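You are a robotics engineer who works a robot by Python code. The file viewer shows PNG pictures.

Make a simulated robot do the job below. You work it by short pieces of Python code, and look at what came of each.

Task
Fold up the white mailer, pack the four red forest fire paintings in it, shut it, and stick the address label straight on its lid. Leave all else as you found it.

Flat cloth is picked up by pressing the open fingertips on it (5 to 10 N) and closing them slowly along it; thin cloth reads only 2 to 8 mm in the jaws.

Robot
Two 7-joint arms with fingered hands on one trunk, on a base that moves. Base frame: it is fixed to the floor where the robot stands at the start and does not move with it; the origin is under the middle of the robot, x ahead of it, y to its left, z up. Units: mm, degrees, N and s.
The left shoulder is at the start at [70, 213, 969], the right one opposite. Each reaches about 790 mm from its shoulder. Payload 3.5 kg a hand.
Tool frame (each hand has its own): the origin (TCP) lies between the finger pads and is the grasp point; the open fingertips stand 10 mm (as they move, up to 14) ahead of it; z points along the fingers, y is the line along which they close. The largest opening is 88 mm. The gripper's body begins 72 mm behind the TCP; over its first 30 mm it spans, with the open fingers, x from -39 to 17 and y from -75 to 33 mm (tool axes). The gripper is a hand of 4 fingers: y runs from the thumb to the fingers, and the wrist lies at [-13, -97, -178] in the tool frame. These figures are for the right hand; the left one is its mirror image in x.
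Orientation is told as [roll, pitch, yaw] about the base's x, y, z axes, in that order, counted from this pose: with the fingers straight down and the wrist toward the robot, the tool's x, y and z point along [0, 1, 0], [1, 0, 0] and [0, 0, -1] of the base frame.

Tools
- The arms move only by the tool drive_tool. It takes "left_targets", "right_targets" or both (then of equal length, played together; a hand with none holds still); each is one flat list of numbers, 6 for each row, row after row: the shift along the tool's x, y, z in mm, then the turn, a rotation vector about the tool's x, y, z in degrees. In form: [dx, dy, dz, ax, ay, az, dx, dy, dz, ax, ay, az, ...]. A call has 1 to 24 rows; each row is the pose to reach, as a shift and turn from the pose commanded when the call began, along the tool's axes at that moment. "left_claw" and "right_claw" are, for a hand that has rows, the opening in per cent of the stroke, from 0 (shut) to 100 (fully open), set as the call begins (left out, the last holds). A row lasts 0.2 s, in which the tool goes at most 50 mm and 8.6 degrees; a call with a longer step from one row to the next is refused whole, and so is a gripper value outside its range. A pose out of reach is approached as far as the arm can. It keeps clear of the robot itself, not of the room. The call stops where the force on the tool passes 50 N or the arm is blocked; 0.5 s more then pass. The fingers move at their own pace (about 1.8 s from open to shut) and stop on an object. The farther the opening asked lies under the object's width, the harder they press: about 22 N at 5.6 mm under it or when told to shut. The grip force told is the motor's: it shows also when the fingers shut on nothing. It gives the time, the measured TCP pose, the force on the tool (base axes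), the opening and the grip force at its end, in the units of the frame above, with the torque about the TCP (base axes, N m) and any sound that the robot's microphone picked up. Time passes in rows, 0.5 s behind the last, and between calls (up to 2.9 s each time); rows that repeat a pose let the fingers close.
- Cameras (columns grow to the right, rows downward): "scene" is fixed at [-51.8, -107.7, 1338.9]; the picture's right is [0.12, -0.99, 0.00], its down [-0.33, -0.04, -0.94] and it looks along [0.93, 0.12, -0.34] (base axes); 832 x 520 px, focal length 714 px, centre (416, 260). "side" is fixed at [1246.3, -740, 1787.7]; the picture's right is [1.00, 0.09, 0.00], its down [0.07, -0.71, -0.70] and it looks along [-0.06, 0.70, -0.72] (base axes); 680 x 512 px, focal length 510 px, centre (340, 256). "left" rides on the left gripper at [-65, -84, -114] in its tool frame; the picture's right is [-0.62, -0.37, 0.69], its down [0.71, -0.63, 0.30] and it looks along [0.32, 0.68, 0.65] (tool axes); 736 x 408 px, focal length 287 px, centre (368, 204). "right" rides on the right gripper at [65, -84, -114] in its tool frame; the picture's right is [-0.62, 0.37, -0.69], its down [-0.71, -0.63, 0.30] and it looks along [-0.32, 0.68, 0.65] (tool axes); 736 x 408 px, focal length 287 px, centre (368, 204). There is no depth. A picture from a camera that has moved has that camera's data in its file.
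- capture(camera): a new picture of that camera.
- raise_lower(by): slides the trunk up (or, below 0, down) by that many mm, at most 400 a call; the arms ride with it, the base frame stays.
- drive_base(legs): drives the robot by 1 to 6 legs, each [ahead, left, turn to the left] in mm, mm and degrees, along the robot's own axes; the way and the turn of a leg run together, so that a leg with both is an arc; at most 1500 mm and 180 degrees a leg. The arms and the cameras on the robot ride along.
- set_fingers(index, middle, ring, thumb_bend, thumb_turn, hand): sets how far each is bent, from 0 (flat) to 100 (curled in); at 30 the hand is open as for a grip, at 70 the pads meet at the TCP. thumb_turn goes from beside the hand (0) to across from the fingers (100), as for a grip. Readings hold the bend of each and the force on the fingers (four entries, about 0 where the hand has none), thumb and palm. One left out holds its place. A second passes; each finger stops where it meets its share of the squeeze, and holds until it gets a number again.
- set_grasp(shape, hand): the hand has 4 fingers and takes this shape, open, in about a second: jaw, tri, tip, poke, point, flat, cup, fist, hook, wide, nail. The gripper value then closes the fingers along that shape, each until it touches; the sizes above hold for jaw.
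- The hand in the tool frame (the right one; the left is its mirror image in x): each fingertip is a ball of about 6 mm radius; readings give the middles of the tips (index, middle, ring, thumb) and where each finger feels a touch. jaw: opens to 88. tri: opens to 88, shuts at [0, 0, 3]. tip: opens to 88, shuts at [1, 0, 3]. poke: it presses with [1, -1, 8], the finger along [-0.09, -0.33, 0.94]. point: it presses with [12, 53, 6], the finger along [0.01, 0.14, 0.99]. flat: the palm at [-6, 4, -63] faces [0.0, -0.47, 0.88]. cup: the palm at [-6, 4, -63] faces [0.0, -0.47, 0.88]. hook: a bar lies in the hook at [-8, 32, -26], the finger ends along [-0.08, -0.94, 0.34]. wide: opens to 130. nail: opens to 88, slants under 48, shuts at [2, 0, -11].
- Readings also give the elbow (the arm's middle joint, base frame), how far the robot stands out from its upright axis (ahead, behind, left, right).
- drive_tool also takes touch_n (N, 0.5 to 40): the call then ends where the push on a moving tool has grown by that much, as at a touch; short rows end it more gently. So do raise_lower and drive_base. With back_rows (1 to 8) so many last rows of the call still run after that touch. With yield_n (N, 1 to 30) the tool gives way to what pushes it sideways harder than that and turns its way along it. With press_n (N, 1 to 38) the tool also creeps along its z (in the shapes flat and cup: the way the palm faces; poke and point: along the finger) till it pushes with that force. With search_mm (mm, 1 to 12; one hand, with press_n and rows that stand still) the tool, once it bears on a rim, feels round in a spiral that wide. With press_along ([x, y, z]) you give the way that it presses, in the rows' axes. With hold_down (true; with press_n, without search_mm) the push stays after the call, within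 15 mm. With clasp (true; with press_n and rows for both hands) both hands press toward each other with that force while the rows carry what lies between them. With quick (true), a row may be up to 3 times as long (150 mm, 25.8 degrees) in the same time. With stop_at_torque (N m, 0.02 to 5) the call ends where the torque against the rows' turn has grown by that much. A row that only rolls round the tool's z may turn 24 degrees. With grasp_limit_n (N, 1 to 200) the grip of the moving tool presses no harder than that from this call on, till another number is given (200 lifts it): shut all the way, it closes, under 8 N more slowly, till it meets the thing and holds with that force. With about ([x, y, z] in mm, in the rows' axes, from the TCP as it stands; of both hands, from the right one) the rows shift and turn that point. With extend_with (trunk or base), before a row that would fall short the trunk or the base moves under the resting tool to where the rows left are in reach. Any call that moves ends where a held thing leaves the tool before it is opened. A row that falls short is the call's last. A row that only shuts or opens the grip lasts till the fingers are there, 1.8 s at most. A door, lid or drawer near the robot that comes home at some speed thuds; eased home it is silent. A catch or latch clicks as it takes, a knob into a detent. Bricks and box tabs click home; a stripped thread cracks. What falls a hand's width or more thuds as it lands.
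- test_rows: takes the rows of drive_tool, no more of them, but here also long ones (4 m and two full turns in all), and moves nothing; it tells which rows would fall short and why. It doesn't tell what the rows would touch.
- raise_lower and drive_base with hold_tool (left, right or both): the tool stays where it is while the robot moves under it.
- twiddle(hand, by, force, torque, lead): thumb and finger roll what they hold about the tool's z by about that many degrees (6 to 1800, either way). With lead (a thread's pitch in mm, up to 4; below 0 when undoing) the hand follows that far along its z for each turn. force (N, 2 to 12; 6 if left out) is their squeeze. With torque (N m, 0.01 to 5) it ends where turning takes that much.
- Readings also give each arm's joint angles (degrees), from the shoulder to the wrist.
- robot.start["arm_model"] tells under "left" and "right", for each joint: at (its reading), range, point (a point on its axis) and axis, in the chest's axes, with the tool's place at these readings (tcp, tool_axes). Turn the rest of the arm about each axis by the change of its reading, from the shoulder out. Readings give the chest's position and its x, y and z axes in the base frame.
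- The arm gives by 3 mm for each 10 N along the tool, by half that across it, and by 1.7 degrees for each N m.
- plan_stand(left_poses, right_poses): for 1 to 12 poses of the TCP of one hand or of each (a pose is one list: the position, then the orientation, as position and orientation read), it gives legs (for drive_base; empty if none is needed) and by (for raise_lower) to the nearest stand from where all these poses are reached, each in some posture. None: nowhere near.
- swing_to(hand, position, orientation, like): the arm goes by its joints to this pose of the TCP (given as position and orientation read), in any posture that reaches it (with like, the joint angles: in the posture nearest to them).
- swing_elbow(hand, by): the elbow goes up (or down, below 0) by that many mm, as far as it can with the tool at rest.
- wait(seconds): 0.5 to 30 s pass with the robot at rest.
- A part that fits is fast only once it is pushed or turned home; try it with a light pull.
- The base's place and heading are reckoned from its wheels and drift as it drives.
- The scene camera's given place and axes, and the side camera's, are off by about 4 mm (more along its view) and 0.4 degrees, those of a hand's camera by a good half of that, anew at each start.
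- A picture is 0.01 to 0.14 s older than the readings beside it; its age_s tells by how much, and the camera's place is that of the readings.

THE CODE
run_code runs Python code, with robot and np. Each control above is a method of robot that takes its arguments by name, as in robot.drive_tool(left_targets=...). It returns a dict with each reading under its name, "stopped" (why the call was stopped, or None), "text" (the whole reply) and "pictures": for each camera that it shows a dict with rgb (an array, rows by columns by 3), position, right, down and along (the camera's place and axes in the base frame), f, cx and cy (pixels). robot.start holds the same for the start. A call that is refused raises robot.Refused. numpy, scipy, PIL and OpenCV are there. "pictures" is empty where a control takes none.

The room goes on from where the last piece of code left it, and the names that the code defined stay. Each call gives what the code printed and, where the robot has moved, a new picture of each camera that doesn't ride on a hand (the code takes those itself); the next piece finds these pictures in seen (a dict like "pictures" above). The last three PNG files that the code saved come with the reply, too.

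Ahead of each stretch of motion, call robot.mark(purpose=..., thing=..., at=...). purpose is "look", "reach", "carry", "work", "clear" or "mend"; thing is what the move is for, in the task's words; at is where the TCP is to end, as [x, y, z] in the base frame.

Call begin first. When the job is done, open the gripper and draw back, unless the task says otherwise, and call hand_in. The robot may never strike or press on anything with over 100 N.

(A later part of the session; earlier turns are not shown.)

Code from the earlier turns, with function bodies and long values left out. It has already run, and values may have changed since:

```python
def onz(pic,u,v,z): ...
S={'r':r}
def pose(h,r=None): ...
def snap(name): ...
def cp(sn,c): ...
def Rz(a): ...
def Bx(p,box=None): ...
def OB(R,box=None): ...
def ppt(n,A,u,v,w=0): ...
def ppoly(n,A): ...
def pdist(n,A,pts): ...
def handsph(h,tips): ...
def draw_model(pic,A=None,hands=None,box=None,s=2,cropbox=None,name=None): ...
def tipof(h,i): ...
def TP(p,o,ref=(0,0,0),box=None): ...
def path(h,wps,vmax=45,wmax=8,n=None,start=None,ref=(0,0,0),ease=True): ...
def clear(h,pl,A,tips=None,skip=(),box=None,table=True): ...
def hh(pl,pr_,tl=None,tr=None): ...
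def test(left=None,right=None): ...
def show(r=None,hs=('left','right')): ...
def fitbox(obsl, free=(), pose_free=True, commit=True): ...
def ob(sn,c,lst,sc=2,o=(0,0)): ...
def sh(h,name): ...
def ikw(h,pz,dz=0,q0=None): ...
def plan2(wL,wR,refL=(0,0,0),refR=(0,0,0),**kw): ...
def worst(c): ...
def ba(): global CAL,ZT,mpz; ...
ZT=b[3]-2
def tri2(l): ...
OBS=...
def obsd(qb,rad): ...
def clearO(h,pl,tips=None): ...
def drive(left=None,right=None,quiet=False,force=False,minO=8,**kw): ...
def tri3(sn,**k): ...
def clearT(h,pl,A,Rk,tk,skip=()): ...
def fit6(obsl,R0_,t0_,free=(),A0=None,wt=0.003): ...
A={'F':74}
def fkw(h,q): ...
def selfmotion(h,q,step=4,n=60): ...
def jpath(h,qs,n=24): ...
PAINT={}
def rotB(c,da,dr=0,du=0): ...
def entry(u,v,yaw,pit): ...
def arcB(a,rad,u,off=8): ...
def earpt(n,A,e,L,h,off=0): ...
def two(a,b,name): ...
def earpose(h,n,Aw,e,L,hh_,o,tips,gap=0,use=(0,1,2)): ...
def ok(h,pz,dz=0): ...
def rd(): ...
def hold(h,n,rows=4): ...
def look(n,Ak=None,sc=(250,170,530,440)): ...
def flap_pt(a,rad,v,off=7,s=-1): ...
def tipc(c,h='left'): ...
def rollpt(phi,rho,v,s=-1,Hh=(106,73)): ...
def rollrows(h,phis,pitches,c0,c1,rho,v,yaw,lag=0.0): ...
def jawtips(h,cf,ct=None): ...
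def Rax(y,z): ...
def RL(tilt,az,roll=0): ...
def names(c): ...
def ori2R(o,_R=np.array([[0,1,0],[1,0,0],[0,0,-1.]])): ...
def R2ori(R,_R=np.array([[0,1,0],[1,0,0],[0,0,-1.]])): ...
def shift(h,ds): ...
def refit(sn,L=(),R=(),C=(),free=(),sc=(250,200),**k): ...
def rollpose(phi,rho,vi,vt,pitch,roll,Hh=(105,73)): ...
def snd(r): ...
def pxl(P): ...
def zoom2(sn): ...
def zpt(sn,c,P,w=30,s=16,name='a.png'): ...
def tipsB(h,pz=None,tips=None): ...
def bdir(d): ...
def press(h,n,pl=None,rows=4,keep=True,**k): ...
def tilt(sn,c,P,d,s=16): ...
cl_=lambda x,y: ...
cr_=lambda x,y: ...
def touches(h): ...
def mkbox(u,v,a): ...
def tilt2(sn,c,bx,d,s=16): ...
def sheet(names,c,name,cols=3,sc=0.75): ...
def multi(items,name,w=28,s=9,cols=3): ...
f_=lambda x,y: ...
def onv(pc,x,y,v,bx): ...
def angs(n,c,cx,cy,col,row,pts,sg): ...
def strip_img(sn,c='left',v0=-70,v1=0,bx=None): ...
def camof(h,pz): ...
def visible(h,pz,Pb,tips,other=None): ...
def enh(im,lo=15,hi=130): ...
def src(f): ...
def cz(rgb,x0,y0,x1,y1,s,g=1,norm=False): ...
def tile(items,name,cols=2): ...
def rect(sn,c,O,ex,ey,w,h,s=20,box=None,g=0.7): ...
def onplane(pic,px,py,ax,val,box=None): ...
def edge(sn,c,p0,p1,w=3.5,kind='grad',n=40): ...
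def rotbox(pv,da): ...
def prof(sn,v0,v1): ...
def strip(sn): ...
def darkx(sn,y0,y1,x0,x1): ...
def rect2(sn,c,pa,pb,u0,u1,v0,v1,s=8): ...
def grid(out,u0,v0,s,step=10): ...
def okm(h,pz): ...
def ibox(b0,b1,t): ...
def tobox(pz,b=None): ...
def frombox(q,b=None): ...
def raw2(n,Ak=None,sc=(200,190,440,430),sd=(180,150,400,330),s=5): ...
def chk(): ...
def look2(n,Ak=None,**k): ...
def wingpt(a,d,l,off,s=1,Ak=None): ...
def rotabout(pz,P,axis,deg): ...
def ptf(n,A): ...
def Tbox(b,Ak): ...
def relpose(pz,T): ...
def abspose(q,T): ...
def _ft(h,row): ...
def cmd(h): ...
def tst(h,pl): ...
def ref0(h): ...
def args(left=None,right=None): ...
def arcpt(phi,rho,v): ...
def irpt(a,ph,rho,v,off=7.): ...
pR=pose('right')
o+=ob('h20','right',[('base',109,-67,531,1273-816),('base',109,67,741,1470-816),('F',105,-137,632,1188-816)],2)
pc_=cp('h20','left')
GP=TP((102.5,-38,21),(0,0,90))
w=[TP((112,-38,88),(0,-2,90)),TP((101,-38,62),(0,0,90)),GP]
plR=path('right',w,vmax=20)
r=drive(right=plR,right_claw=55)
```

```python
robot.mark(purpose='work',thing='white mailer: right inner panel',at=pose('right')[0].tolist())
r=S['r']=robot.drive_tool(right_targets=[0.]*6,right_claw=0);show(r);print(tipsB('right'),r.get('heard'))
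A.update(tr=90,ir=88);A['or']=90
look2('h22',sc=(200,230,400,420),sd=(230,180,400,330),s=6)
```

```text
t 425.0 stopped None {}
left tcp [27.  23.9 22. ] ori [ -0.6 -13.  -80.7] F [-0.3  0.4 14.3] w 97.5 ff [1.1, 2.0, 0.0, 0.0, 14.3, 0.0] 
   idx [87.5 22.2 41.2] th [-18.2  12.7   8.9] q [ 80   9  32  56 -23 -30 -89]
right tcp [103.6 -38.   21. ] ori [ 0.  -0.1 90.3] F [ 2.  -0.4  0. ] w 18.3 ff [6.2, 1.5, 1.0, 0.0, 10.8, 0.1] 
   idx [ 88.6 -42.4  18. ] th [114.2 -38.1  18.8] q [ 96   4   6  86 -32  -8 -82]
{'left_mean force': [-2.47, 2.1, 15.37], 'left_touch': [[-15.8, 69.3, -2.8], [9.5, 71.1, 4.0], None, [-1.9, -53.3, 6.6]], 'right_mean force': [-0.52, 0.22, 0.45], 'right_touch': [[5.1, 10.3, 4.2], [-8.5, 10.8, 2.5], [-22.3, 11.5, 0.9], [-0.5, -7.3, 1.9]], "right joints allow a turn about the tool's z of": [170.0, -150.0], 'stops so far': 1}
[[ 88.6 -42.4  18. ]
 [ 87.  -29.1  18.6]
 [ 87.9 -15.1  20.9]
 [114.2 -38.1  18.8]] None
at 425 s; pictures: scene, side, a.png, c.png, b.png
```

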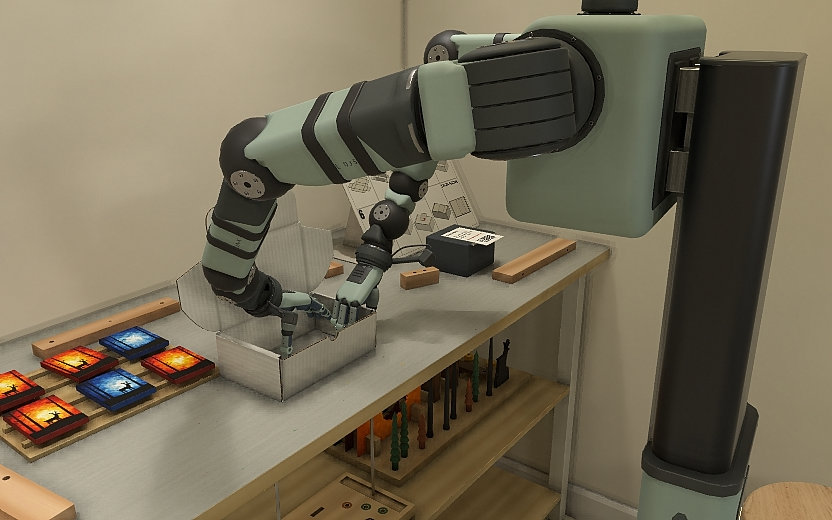

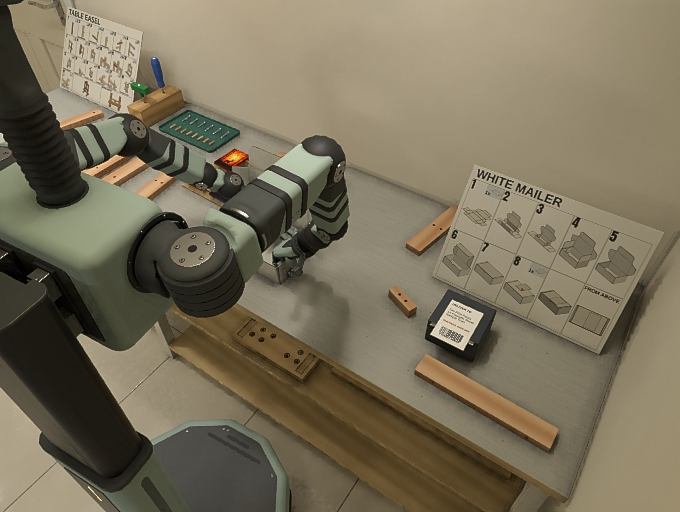

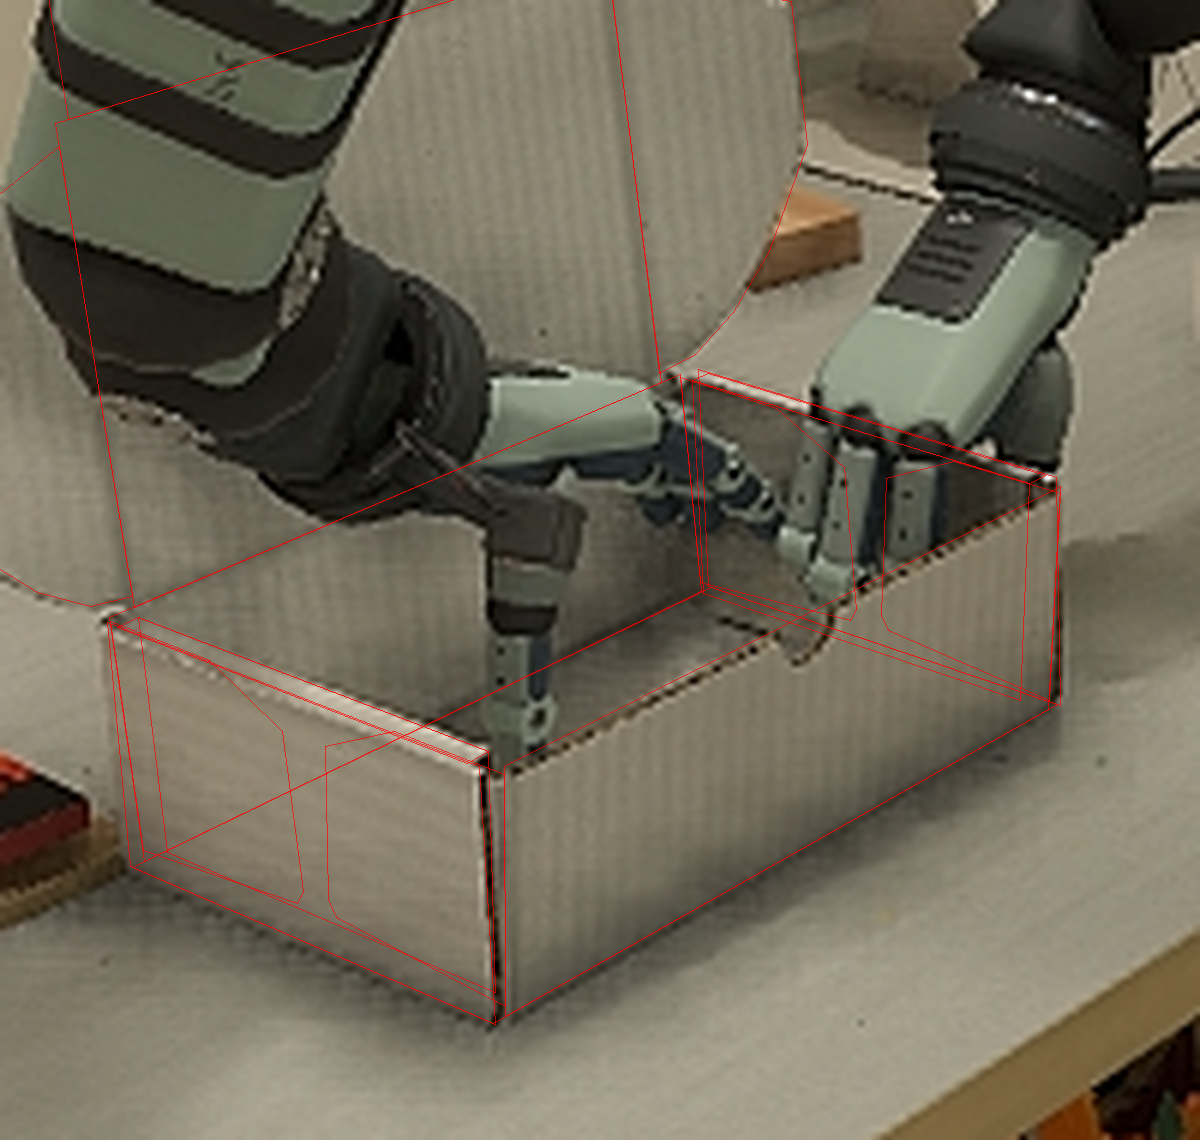

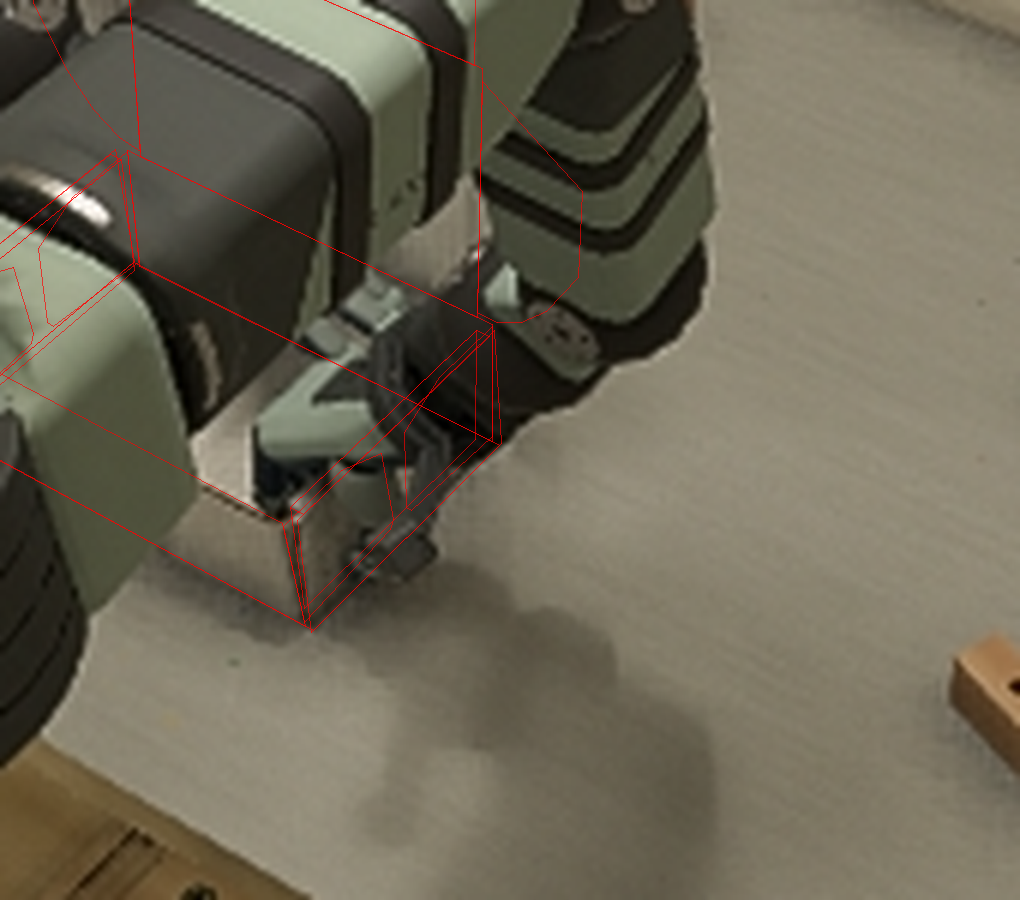

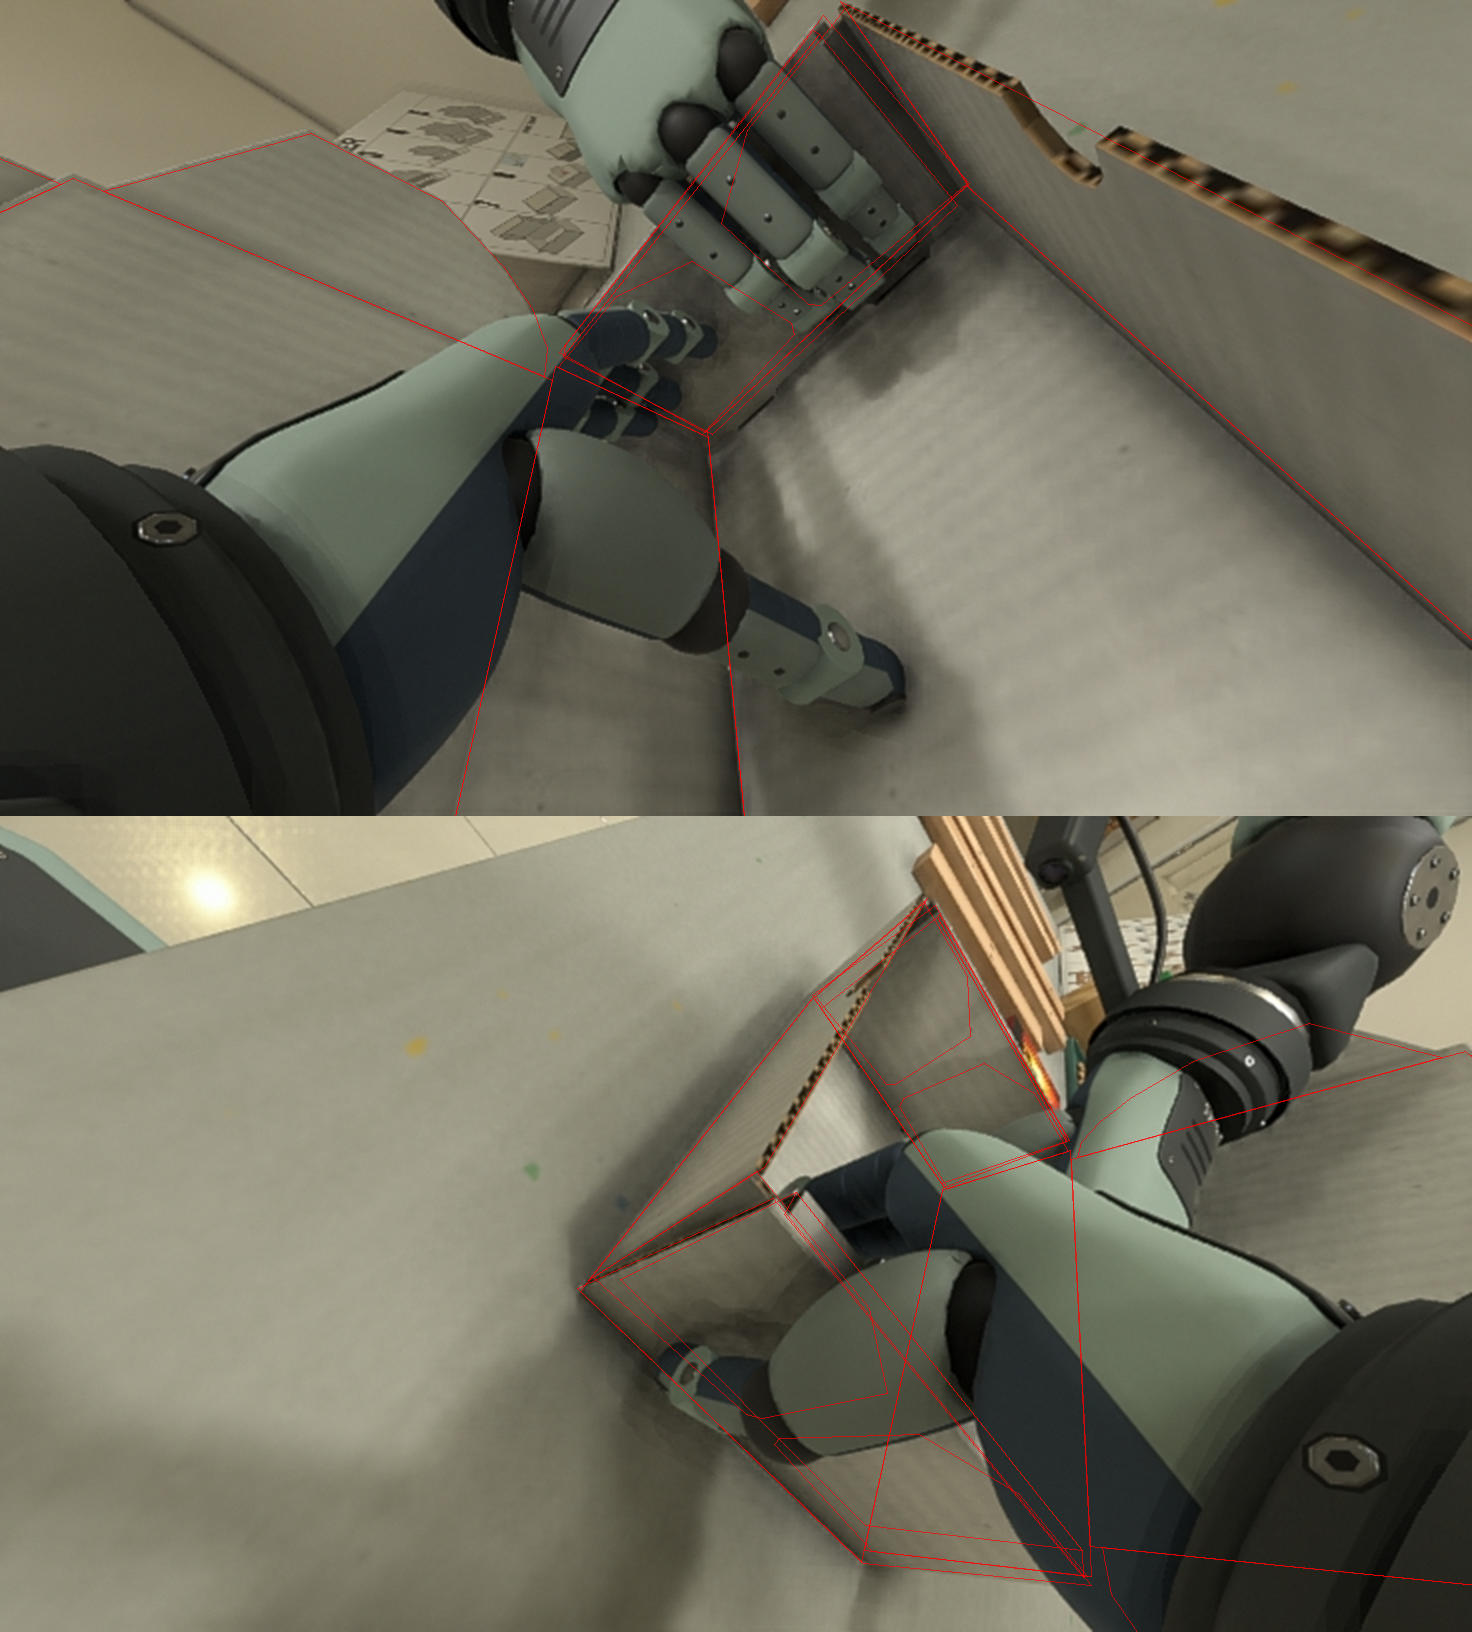

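```python
print(S['r']['right_gripper_force']);print([l for l in S['r']['text'].split('\n') if 'right' in l.lower()][:3])
r=S['r']=robot.drive_tool(right_targets=[0.]*6*4,right_claw=0,grasp_limit_n=200);show(r);print(tipsB('right'),r.get('heard'),r['right_gripper_force'])
```

```text
21.9
['right_position: [1041.2, 101.7, 821.2]', 'right_orientation: [0.0, -0.1, 148.5]', 'right_contact_force: [1.5, -1.4, 0.0]']
t 426.6 stopped None {}
left tcp [28.2 22.8 20. ] ori [ -0.6 -12.6 -81.3] F [ 1.4 -0.8 12.3] w 100.0 ff [0.0, 0.1, 0.0, 0.1, 12.3, 0.0] 
   idx [88.5 24.9 38.4] th [-21.8  14.4   7.2] q [ 79   9  32  56 -23 -30 -89]
right tcp [105.2 -37.7  19.1] ori [ 0.2 -0.1 90.3] F [ 1.8  0.2 -0.5] w 10.9 ff [9.7, 3.5, 1.4, 0.0, 17.1, 0.0] 
   idx [ 95.1 -43.9  16. ] th [111.6 -39.   18.6] q [ 96   4   6  85 -31  -8 -82]
{'left_mean force': [1.32, -1.56, 12.43], 'left_touch': [None, None, None, [-1.1, -58.7, 5.4]], 'right_mean force': [2.19, -1.31, 0.06], 'right_touch': [[6.0, 6.7, 3.3], [-10.2, 7.1, 2.4], [-23.8, 7.7, -0.8], [1.5, -2.0, 0.4]], "right joints allow a turn about the tool's z of": [170.0, -150.0], 'stops so far': 1}
[[ 95.1 -43.9  16. ]
 [ 94.1 -27.3  17. ]
 [ 93.7 -14.7  19.7]
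 [111.6 -39.   18.6]] None 22.2
at 427 s; pictures: scene, side
```

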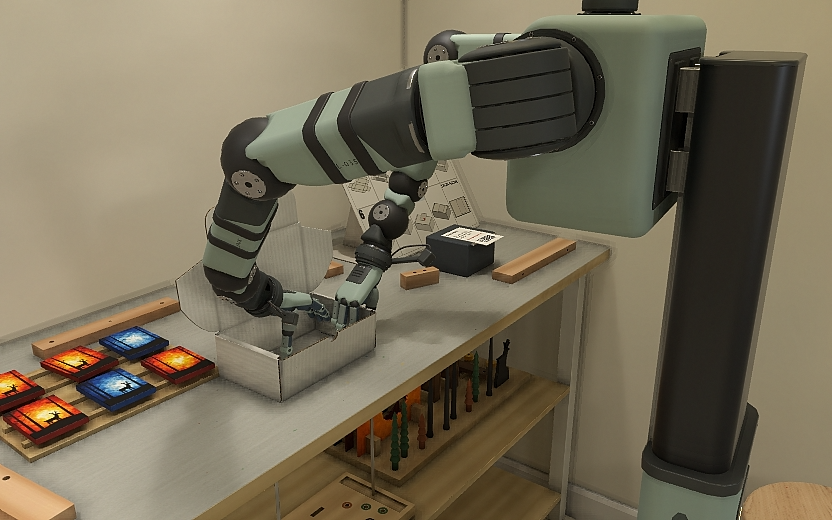

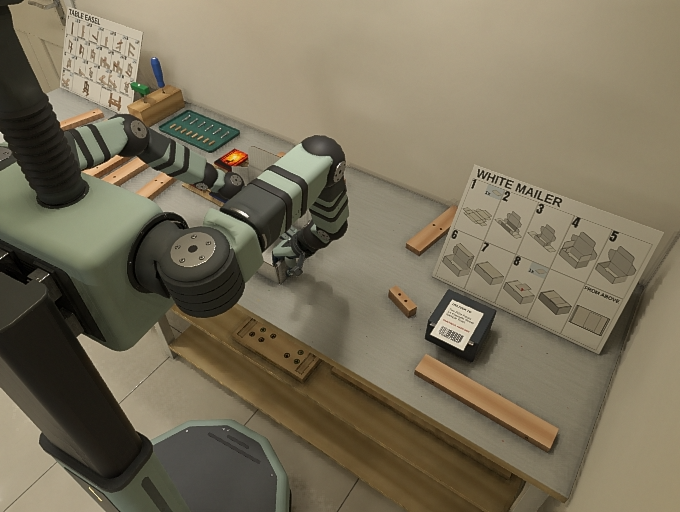

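```python
r=S['r']=robot.wait(seconds=1.0);show(r);print(r.get('heard'))
snap('h23');draw_model(cp('h23','left'),A,s=7,cropbox=(320,70,510,260),name='b.png')
draw_model(cp('h23','right'),A,s=6,cropbox=(270,100,520,340),name='a.png')
```

```text
t 427.6 stopped None {}
left tcp [28.2 22.8 19.9] ori [ -0.6 -12.6 -81.3] F [ 1.  -0.3 12.3] w 99.9 ff [0.1, 0.1, 0.0, 0.1, 12.4, 0.0] 
   idx [89.2 25.7 38.5] th [-21.7  13.4   7.5] q [ 79   9  31  56 -23 -30 -89]
right tcp [105.2 -37.6  19.1] ori [ 0.2 -0.1 90.3] F [ 3.4  0.1 -0.6] w 11.0 ff [9.7, 3.8, 1.3, 0.0, 17.3, 0.0] 
   idx [ 95.  -43.9  16. ] th [111.6 -39.   18.6] q [ 96   4   6  85 -31  -8 -82]
{'left_mean force': [1.35, -1.36, 12.49], 'left_touch': [None, None, None, [-1.3, -57.5, 4.8]], 'right_mean force': [1.88, -1.28, 0.03], 'right_touch': [[6.5, 7.4, 3.4], [-9.1, 6.5, 1.9], [-21.3, 6.7, -1.4], [1.5, -1.9, 1.4]], 'stops so far': 1}
None
at 428 s; pictures: scene, side, b.png, a.png
```

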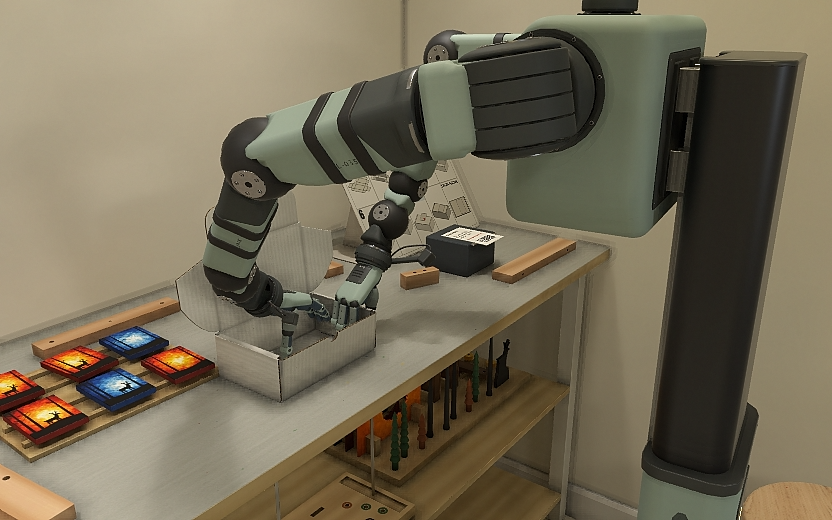

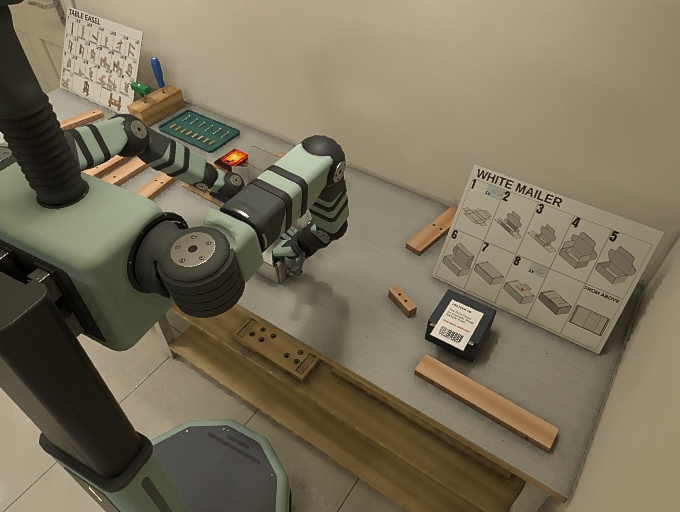

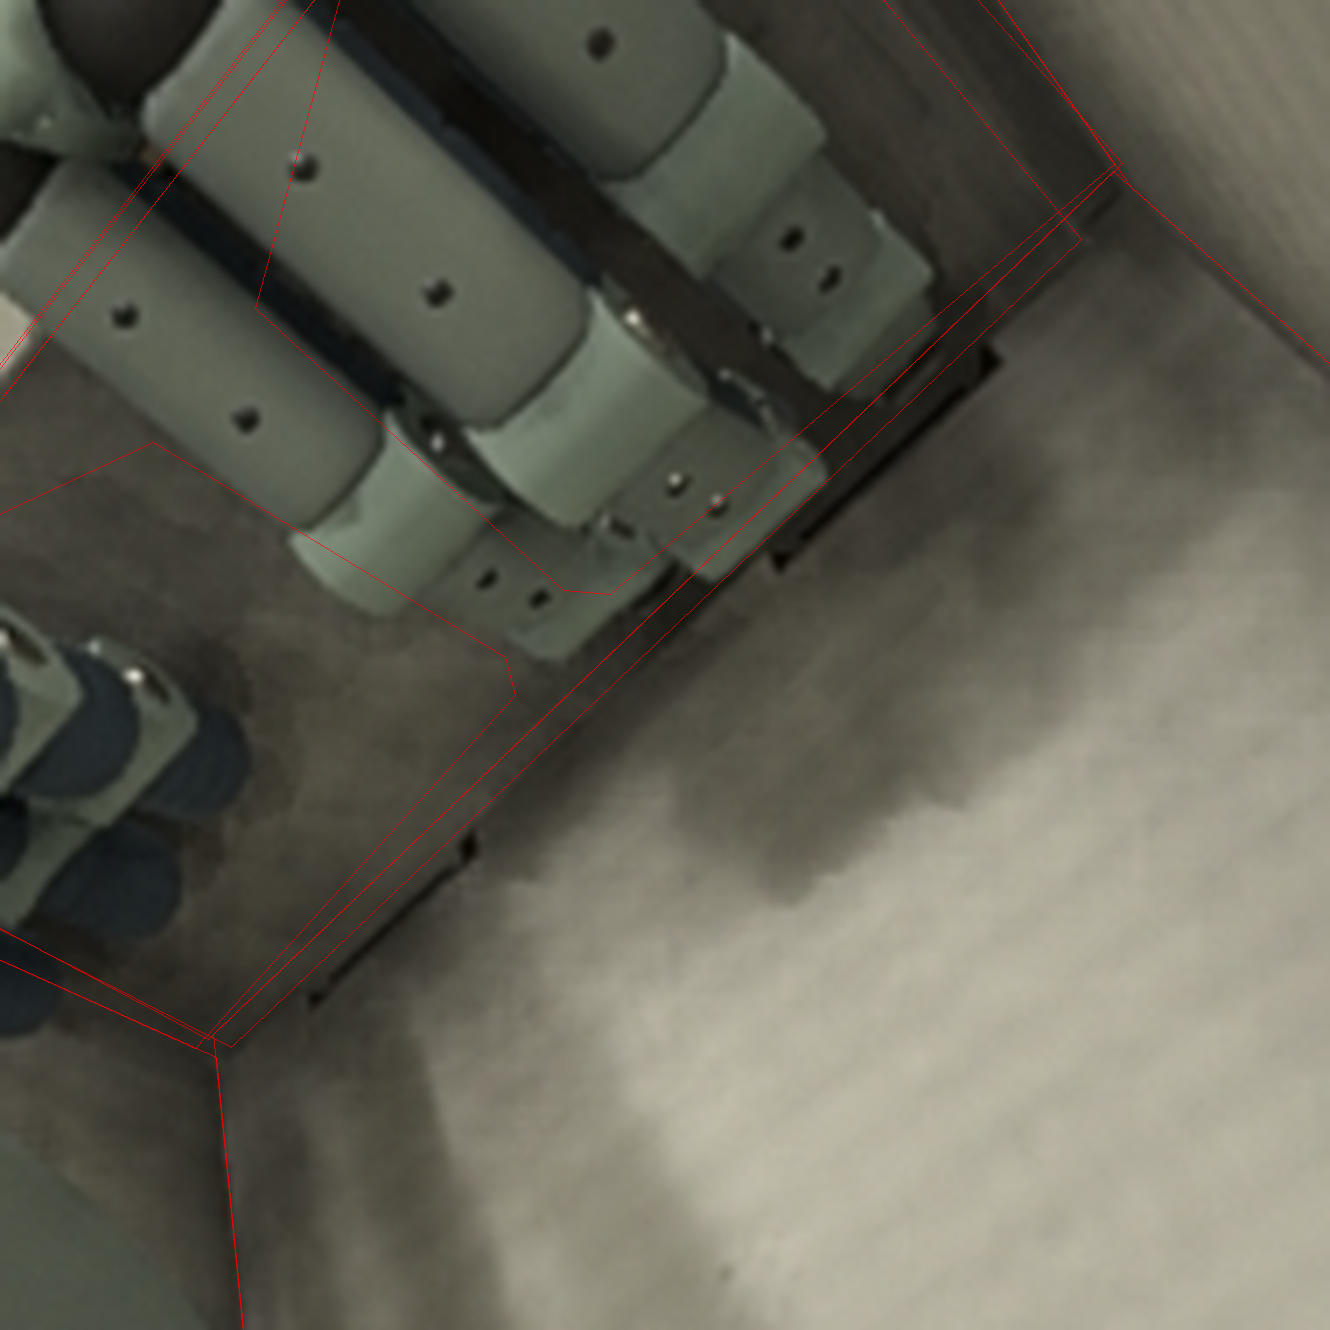

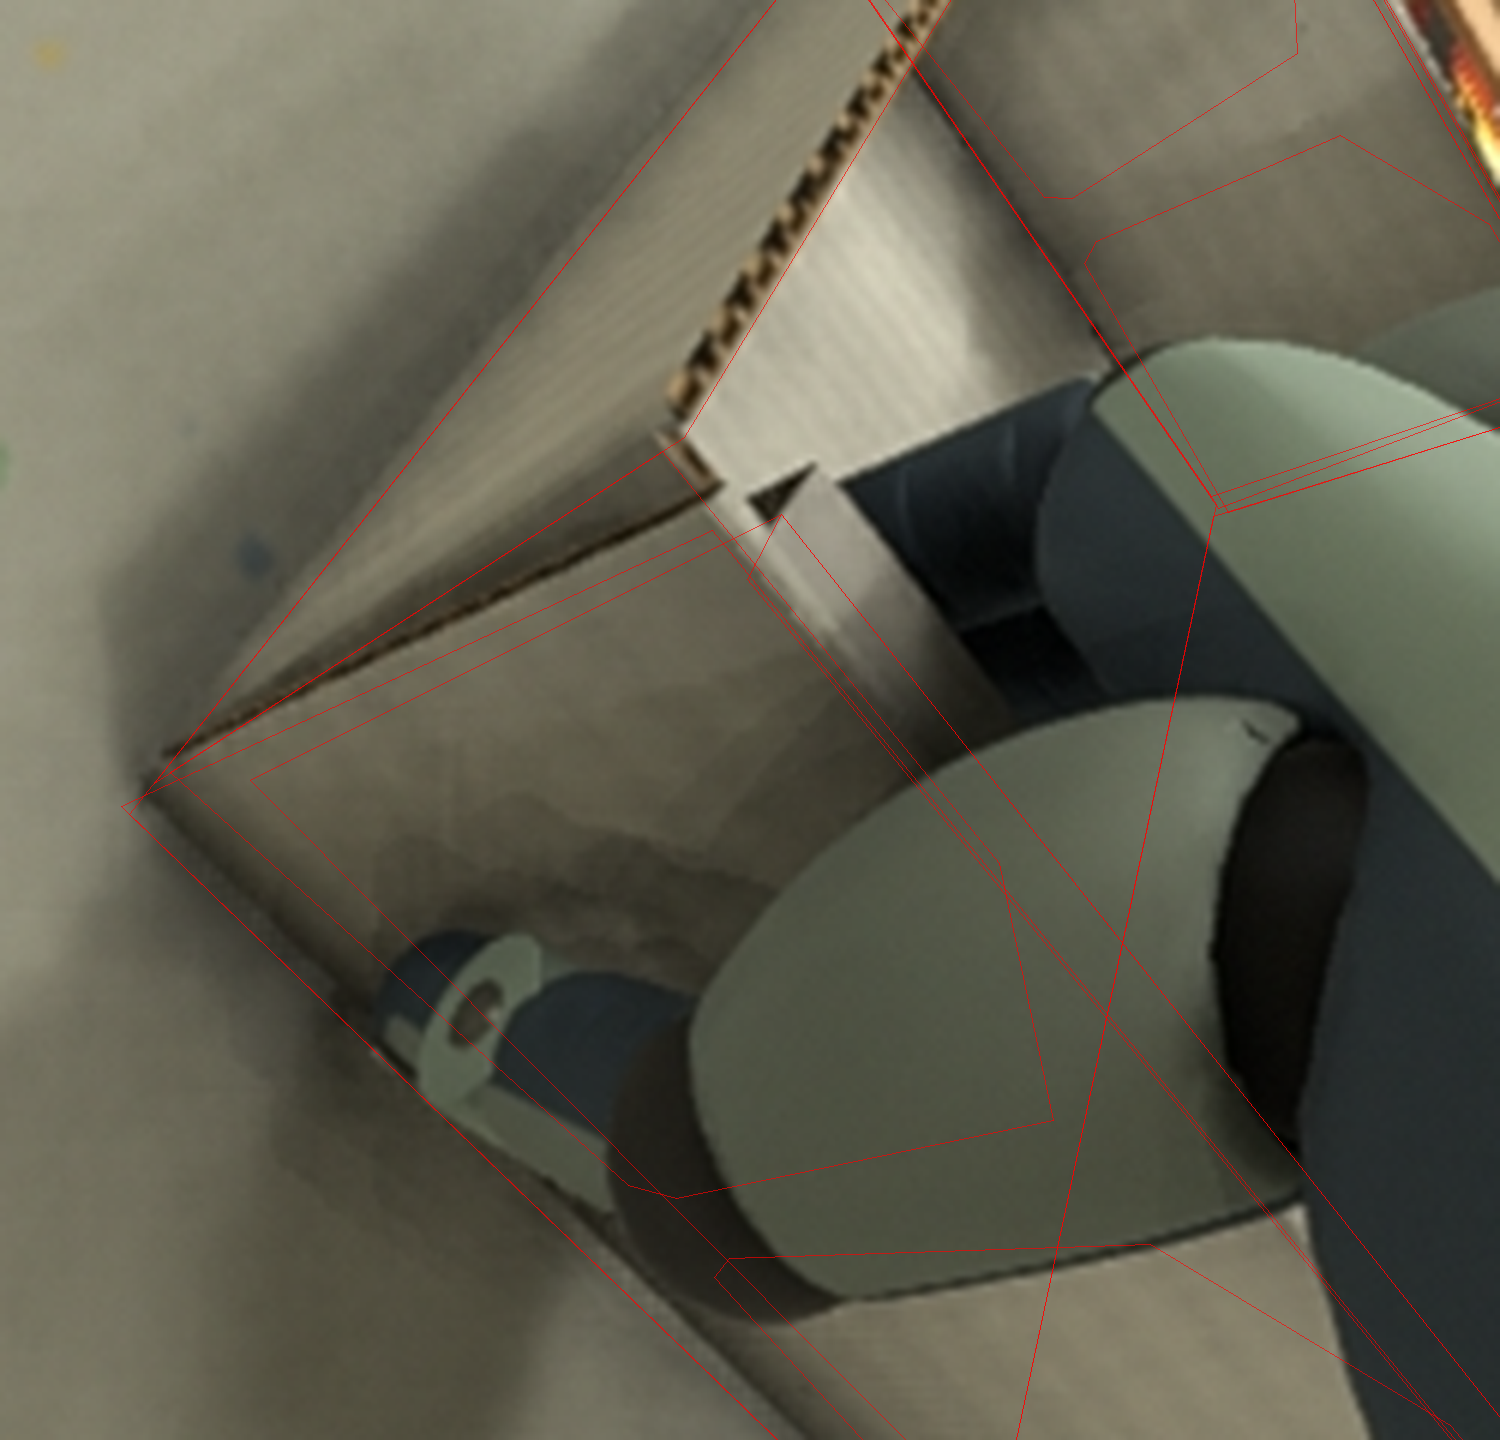

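```python
robot.mark(purpose='work',thing='white mailer: right tabs',at=(pose('right')[0]-[0,0,2]).tolist())
r=press('right',30,rows=7,keep=False);show(r);print(tipsB('right'),r.get('heard'))
snap('h24');draw_model(cp('h24','left'),A,s=7,cropbox=(320,70,510,260),name='b.png')
draw_model(cp('h24','right'),A,s=6,cropbox=(270,100,520,340),name='a.png')
```

```text
t 429.3 stopped None {'heard': 'click, click'}
left tcp [29.5 21.8 19.5] ori [ -0.5 -12.7 -81.5] F [ 0.9  0.2 11.4] w 99.9 ff [0.0, 0.0, 0.0, 0.1, 10.7, 0.0] 
   idx [90.6 24.5 38.2] th [-20.7  14.2   6.7] q [ 79   8  32  55 -23 -31 -89]
right tcp [103.5 -36.4  14.6] ori [-0.1 -0.4 90.3] F [ 8.2 -2.7 27.2] w 11.3 ff [12.0, 3.8, 0.9, 0.1, 25.5, 0.1] 
   idx [ 93.8 -42.1  12.3] th [108.9 -38.2  12.7] q [ 95   4   6  83 -32  -9 -82]
{'left_mean force': [1.2, -0.51, 10.63], 'left_touch': [None, None, None, [-2.3, -58.0, 4.5]], 'right_mean force': [4.83, -5.67, 21.73], 'right_touch': [[5.6, 5.0, 2.4], [-8.8, 5.7, 1.5], [-22.4, 6.0, -1.0], [0.5, -3.1, 0.1]], "right joints allow a turn about the tool's z of": [160.0, -160.0], 'heard': 'click, click', 'stops so far': 1}
[[ 93.8 -42.1  12.3]
 [ 93.6 -26.8  13.9]
 [ 92.  -13.5  15.4]
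 [108.9 -38.2  12.7]] click, click
at 429 s; pictures: scene, side, b.png, a.png
```

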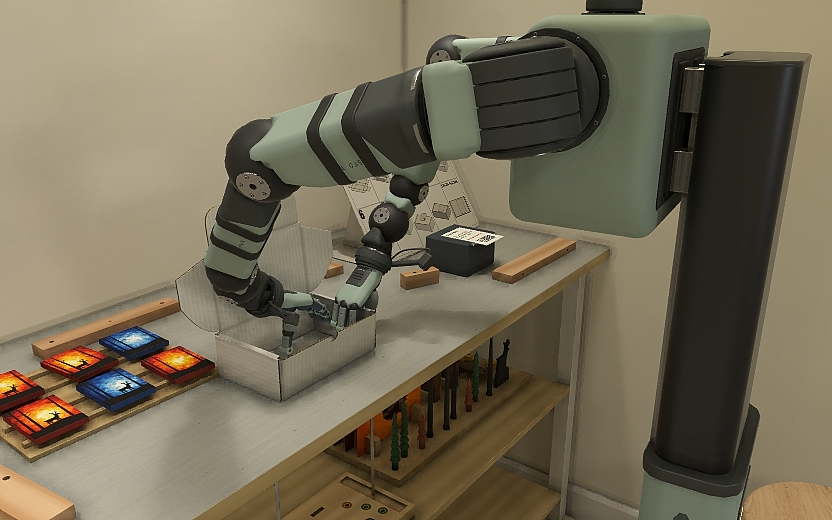

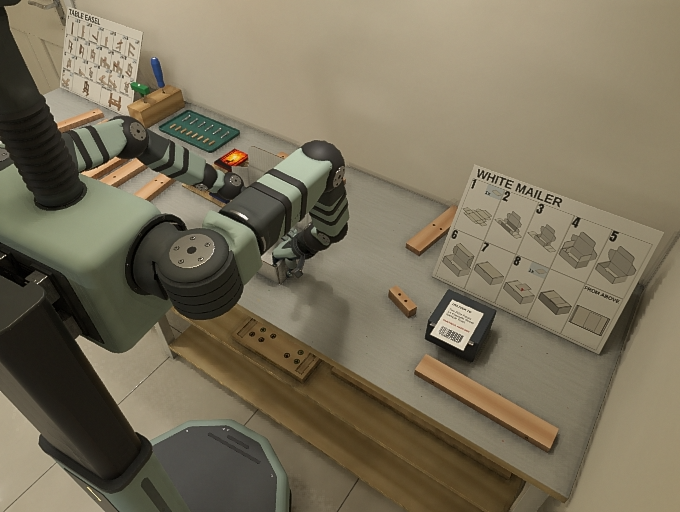

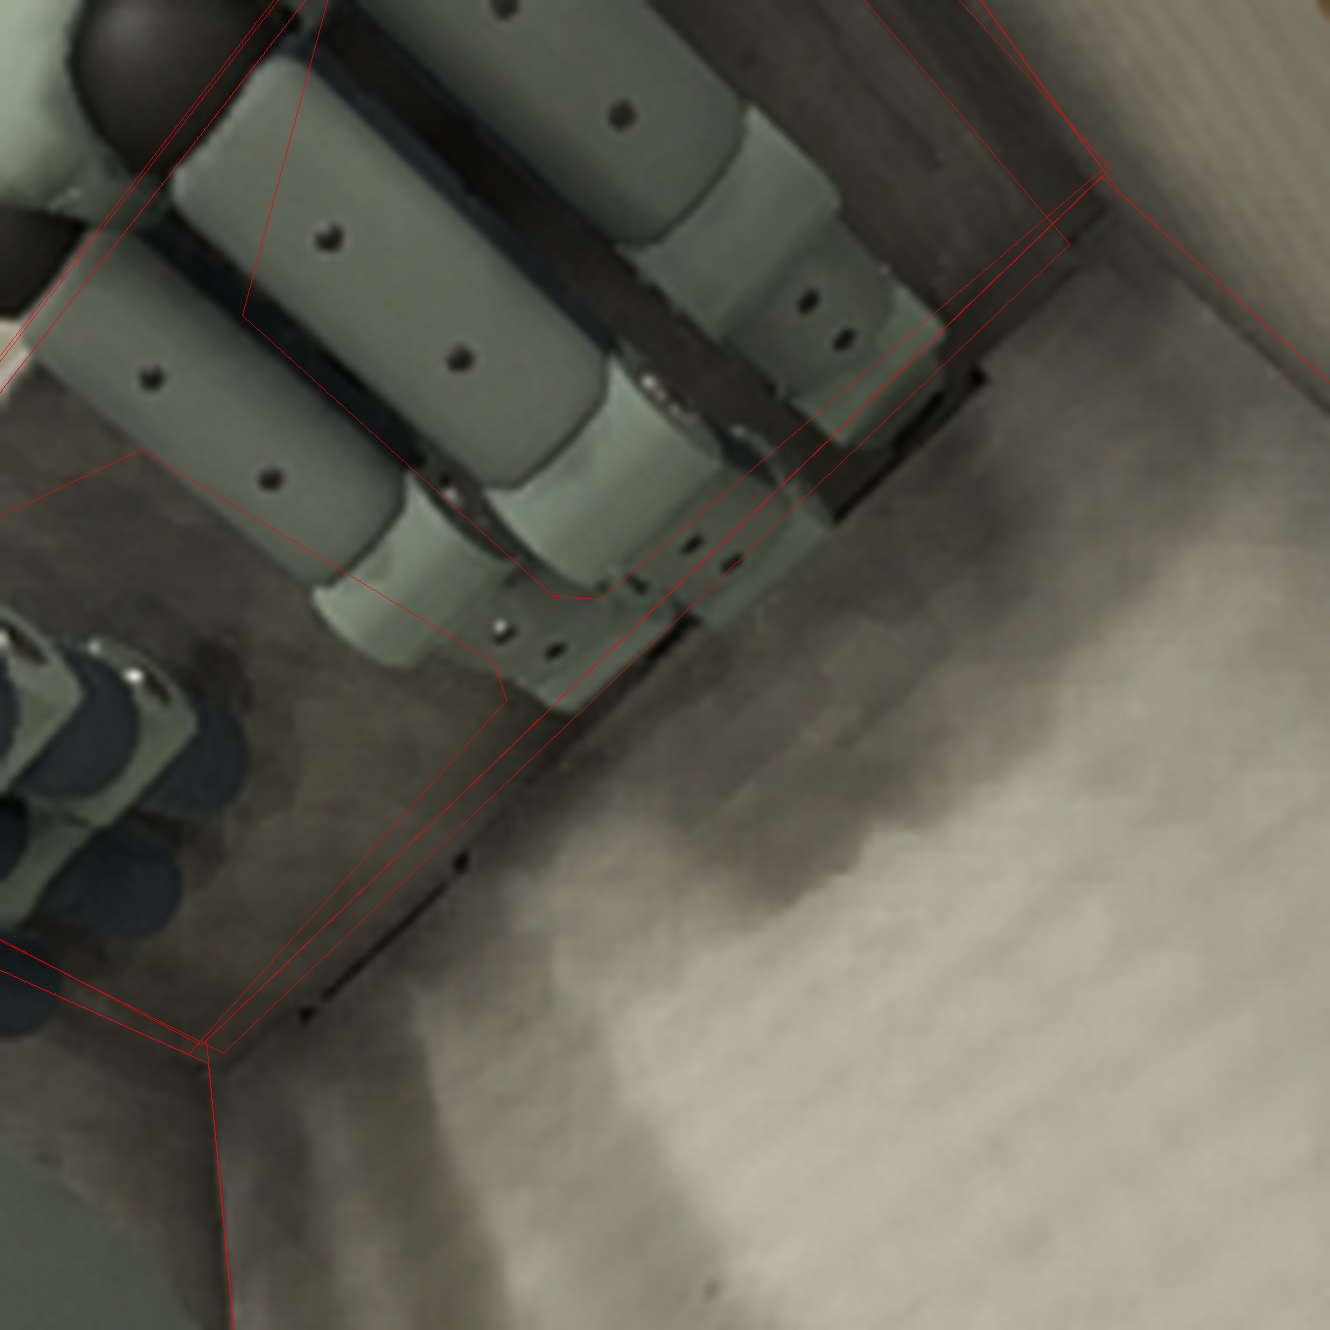

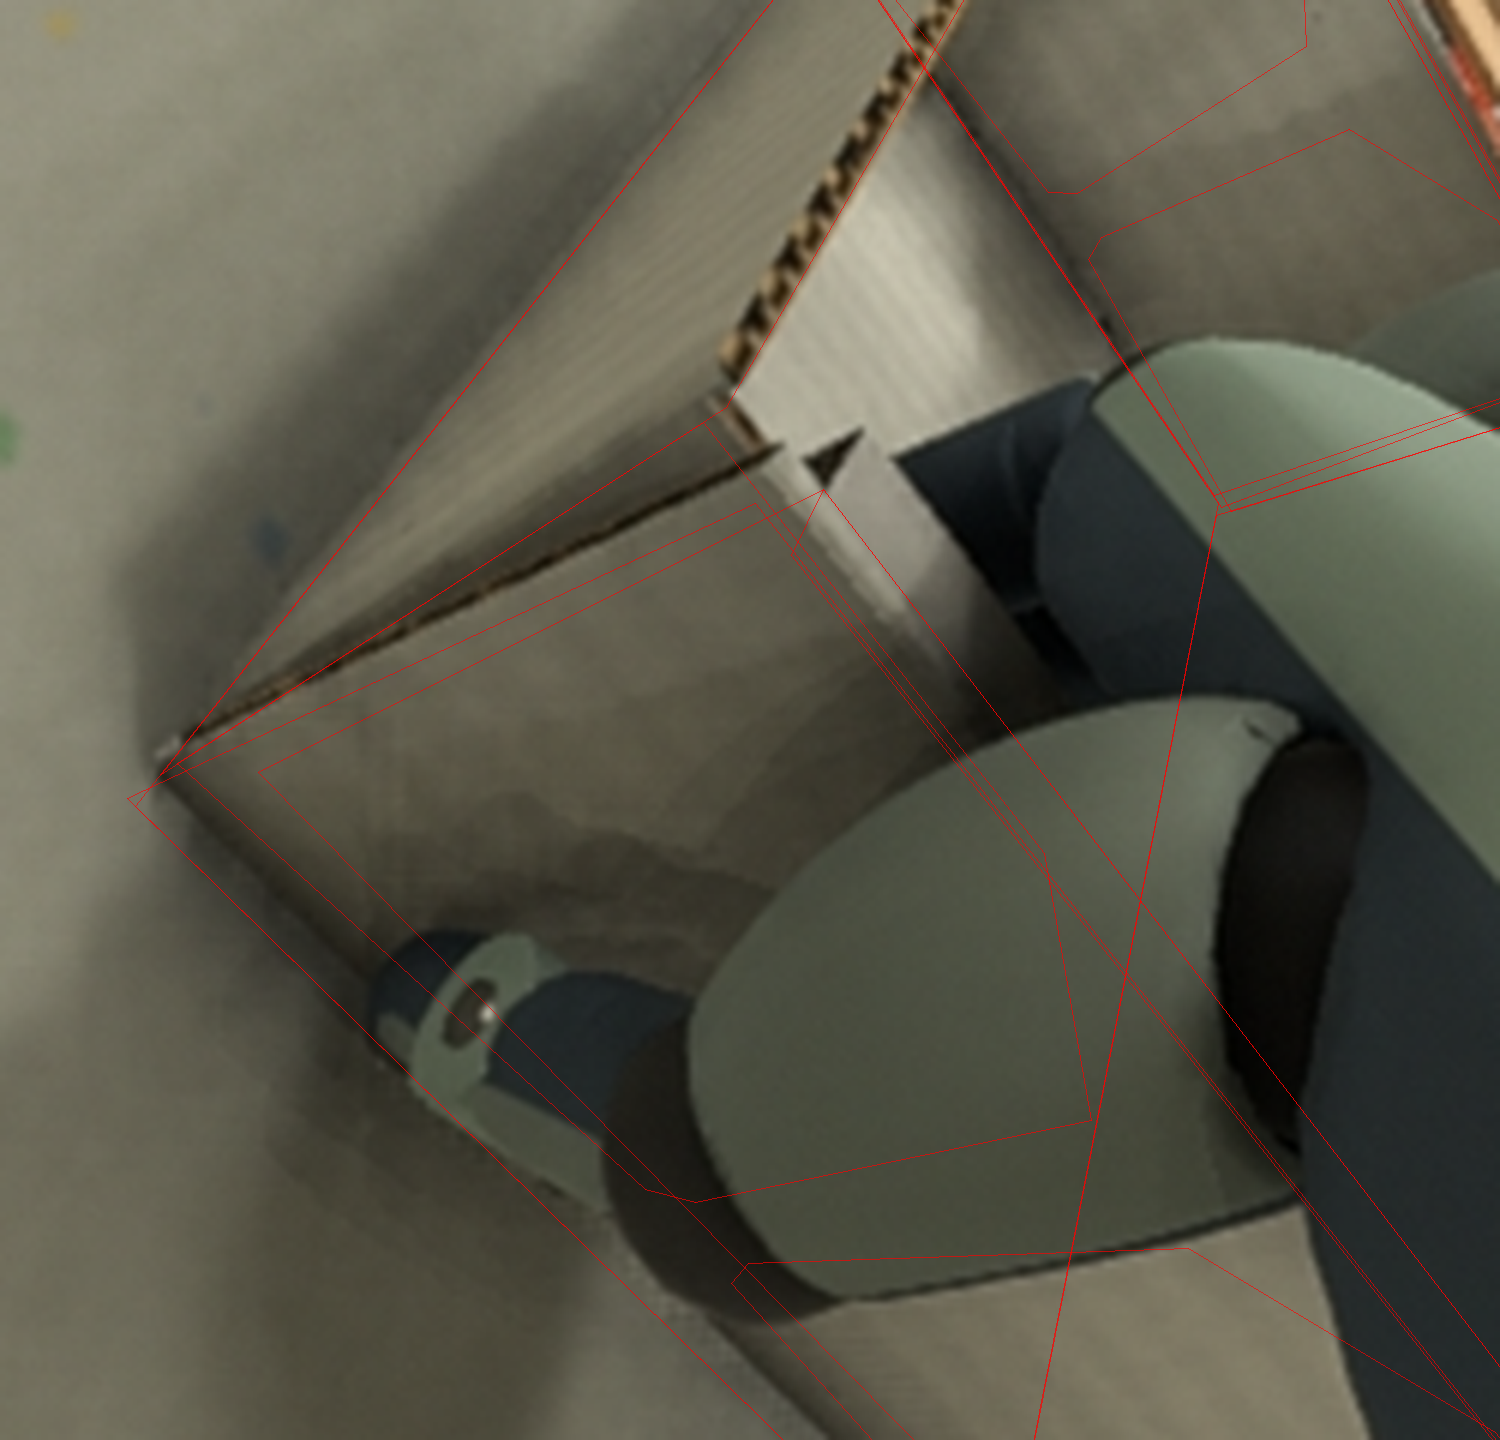

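```python
A.update({'or':90,'tr':88,'ir':92})
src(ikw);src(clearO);print(OBS);print(PAINT);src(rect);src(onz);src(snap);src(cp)
print({k:v for k,v in S['r'].items() if not k.startswith(('left','right')) and k not in('text','pictures')})
```

```text
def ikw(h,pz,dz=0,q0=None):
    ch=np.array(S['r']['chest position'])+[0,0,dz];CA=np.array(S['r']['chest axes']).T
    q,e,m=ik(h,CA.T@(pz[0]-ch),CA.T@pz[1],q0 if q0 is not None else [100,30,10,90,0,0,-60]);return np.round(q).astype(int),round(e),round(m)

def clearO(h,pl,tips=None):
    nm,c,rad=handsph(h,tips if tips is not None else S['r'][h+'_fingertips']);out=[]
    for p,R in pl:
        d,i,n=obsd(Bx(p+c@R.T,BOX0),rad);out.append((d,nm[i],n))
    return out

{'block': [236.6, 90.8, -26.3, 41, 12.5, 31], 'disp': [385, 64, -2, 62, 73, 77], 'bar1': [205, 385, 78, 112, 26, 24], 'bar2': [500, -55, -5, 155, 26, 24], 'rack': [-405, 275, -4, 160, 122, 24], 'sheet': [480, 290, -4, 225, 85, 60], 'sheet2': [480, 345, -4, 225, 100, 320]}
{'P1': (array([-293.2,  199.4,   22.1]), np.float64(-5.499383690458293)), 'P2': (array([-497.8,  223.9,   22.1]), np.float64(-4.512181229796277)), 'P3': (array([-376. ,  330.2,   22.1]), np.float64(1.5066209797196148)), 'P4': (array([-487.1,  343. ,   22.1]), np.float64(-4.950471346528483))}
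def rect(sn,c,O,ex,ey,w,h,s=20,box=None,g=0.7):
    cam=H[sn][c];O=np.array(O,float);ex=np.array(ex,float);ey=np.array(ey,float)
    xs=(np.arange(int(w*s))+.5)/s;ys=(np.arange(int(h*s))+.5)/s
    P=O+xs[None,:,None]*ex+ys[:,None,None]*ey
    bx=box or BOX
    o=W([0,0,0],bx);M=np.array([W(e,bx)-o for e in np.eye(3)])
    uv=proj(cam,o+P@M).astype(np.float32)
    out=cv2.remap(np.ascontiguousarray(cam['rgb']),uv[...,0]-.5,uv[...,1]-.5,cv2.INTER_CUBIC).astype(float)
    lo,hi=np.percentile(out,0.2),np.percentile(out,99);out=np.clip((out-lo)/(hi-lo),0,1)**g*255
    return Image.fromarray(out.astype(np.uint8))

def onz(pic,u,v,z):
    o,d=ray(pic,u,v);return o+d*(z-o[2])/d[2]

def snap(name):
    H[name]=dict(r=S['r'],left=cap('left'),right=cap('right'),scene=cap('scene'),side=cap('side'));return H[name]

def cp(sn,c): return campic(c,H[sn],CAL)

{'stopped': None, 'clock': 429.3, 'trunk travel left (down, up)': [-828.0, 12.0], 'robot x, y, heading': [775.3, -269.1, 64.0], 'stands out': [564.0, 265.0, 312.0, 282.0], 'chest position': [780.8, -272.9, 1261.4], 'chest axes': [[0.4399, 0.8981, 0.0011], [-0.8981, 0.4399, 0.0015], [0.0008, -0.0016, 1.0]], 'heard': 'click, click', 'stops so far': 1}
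at 429 s; pictures: none, as the robot has not moved
```

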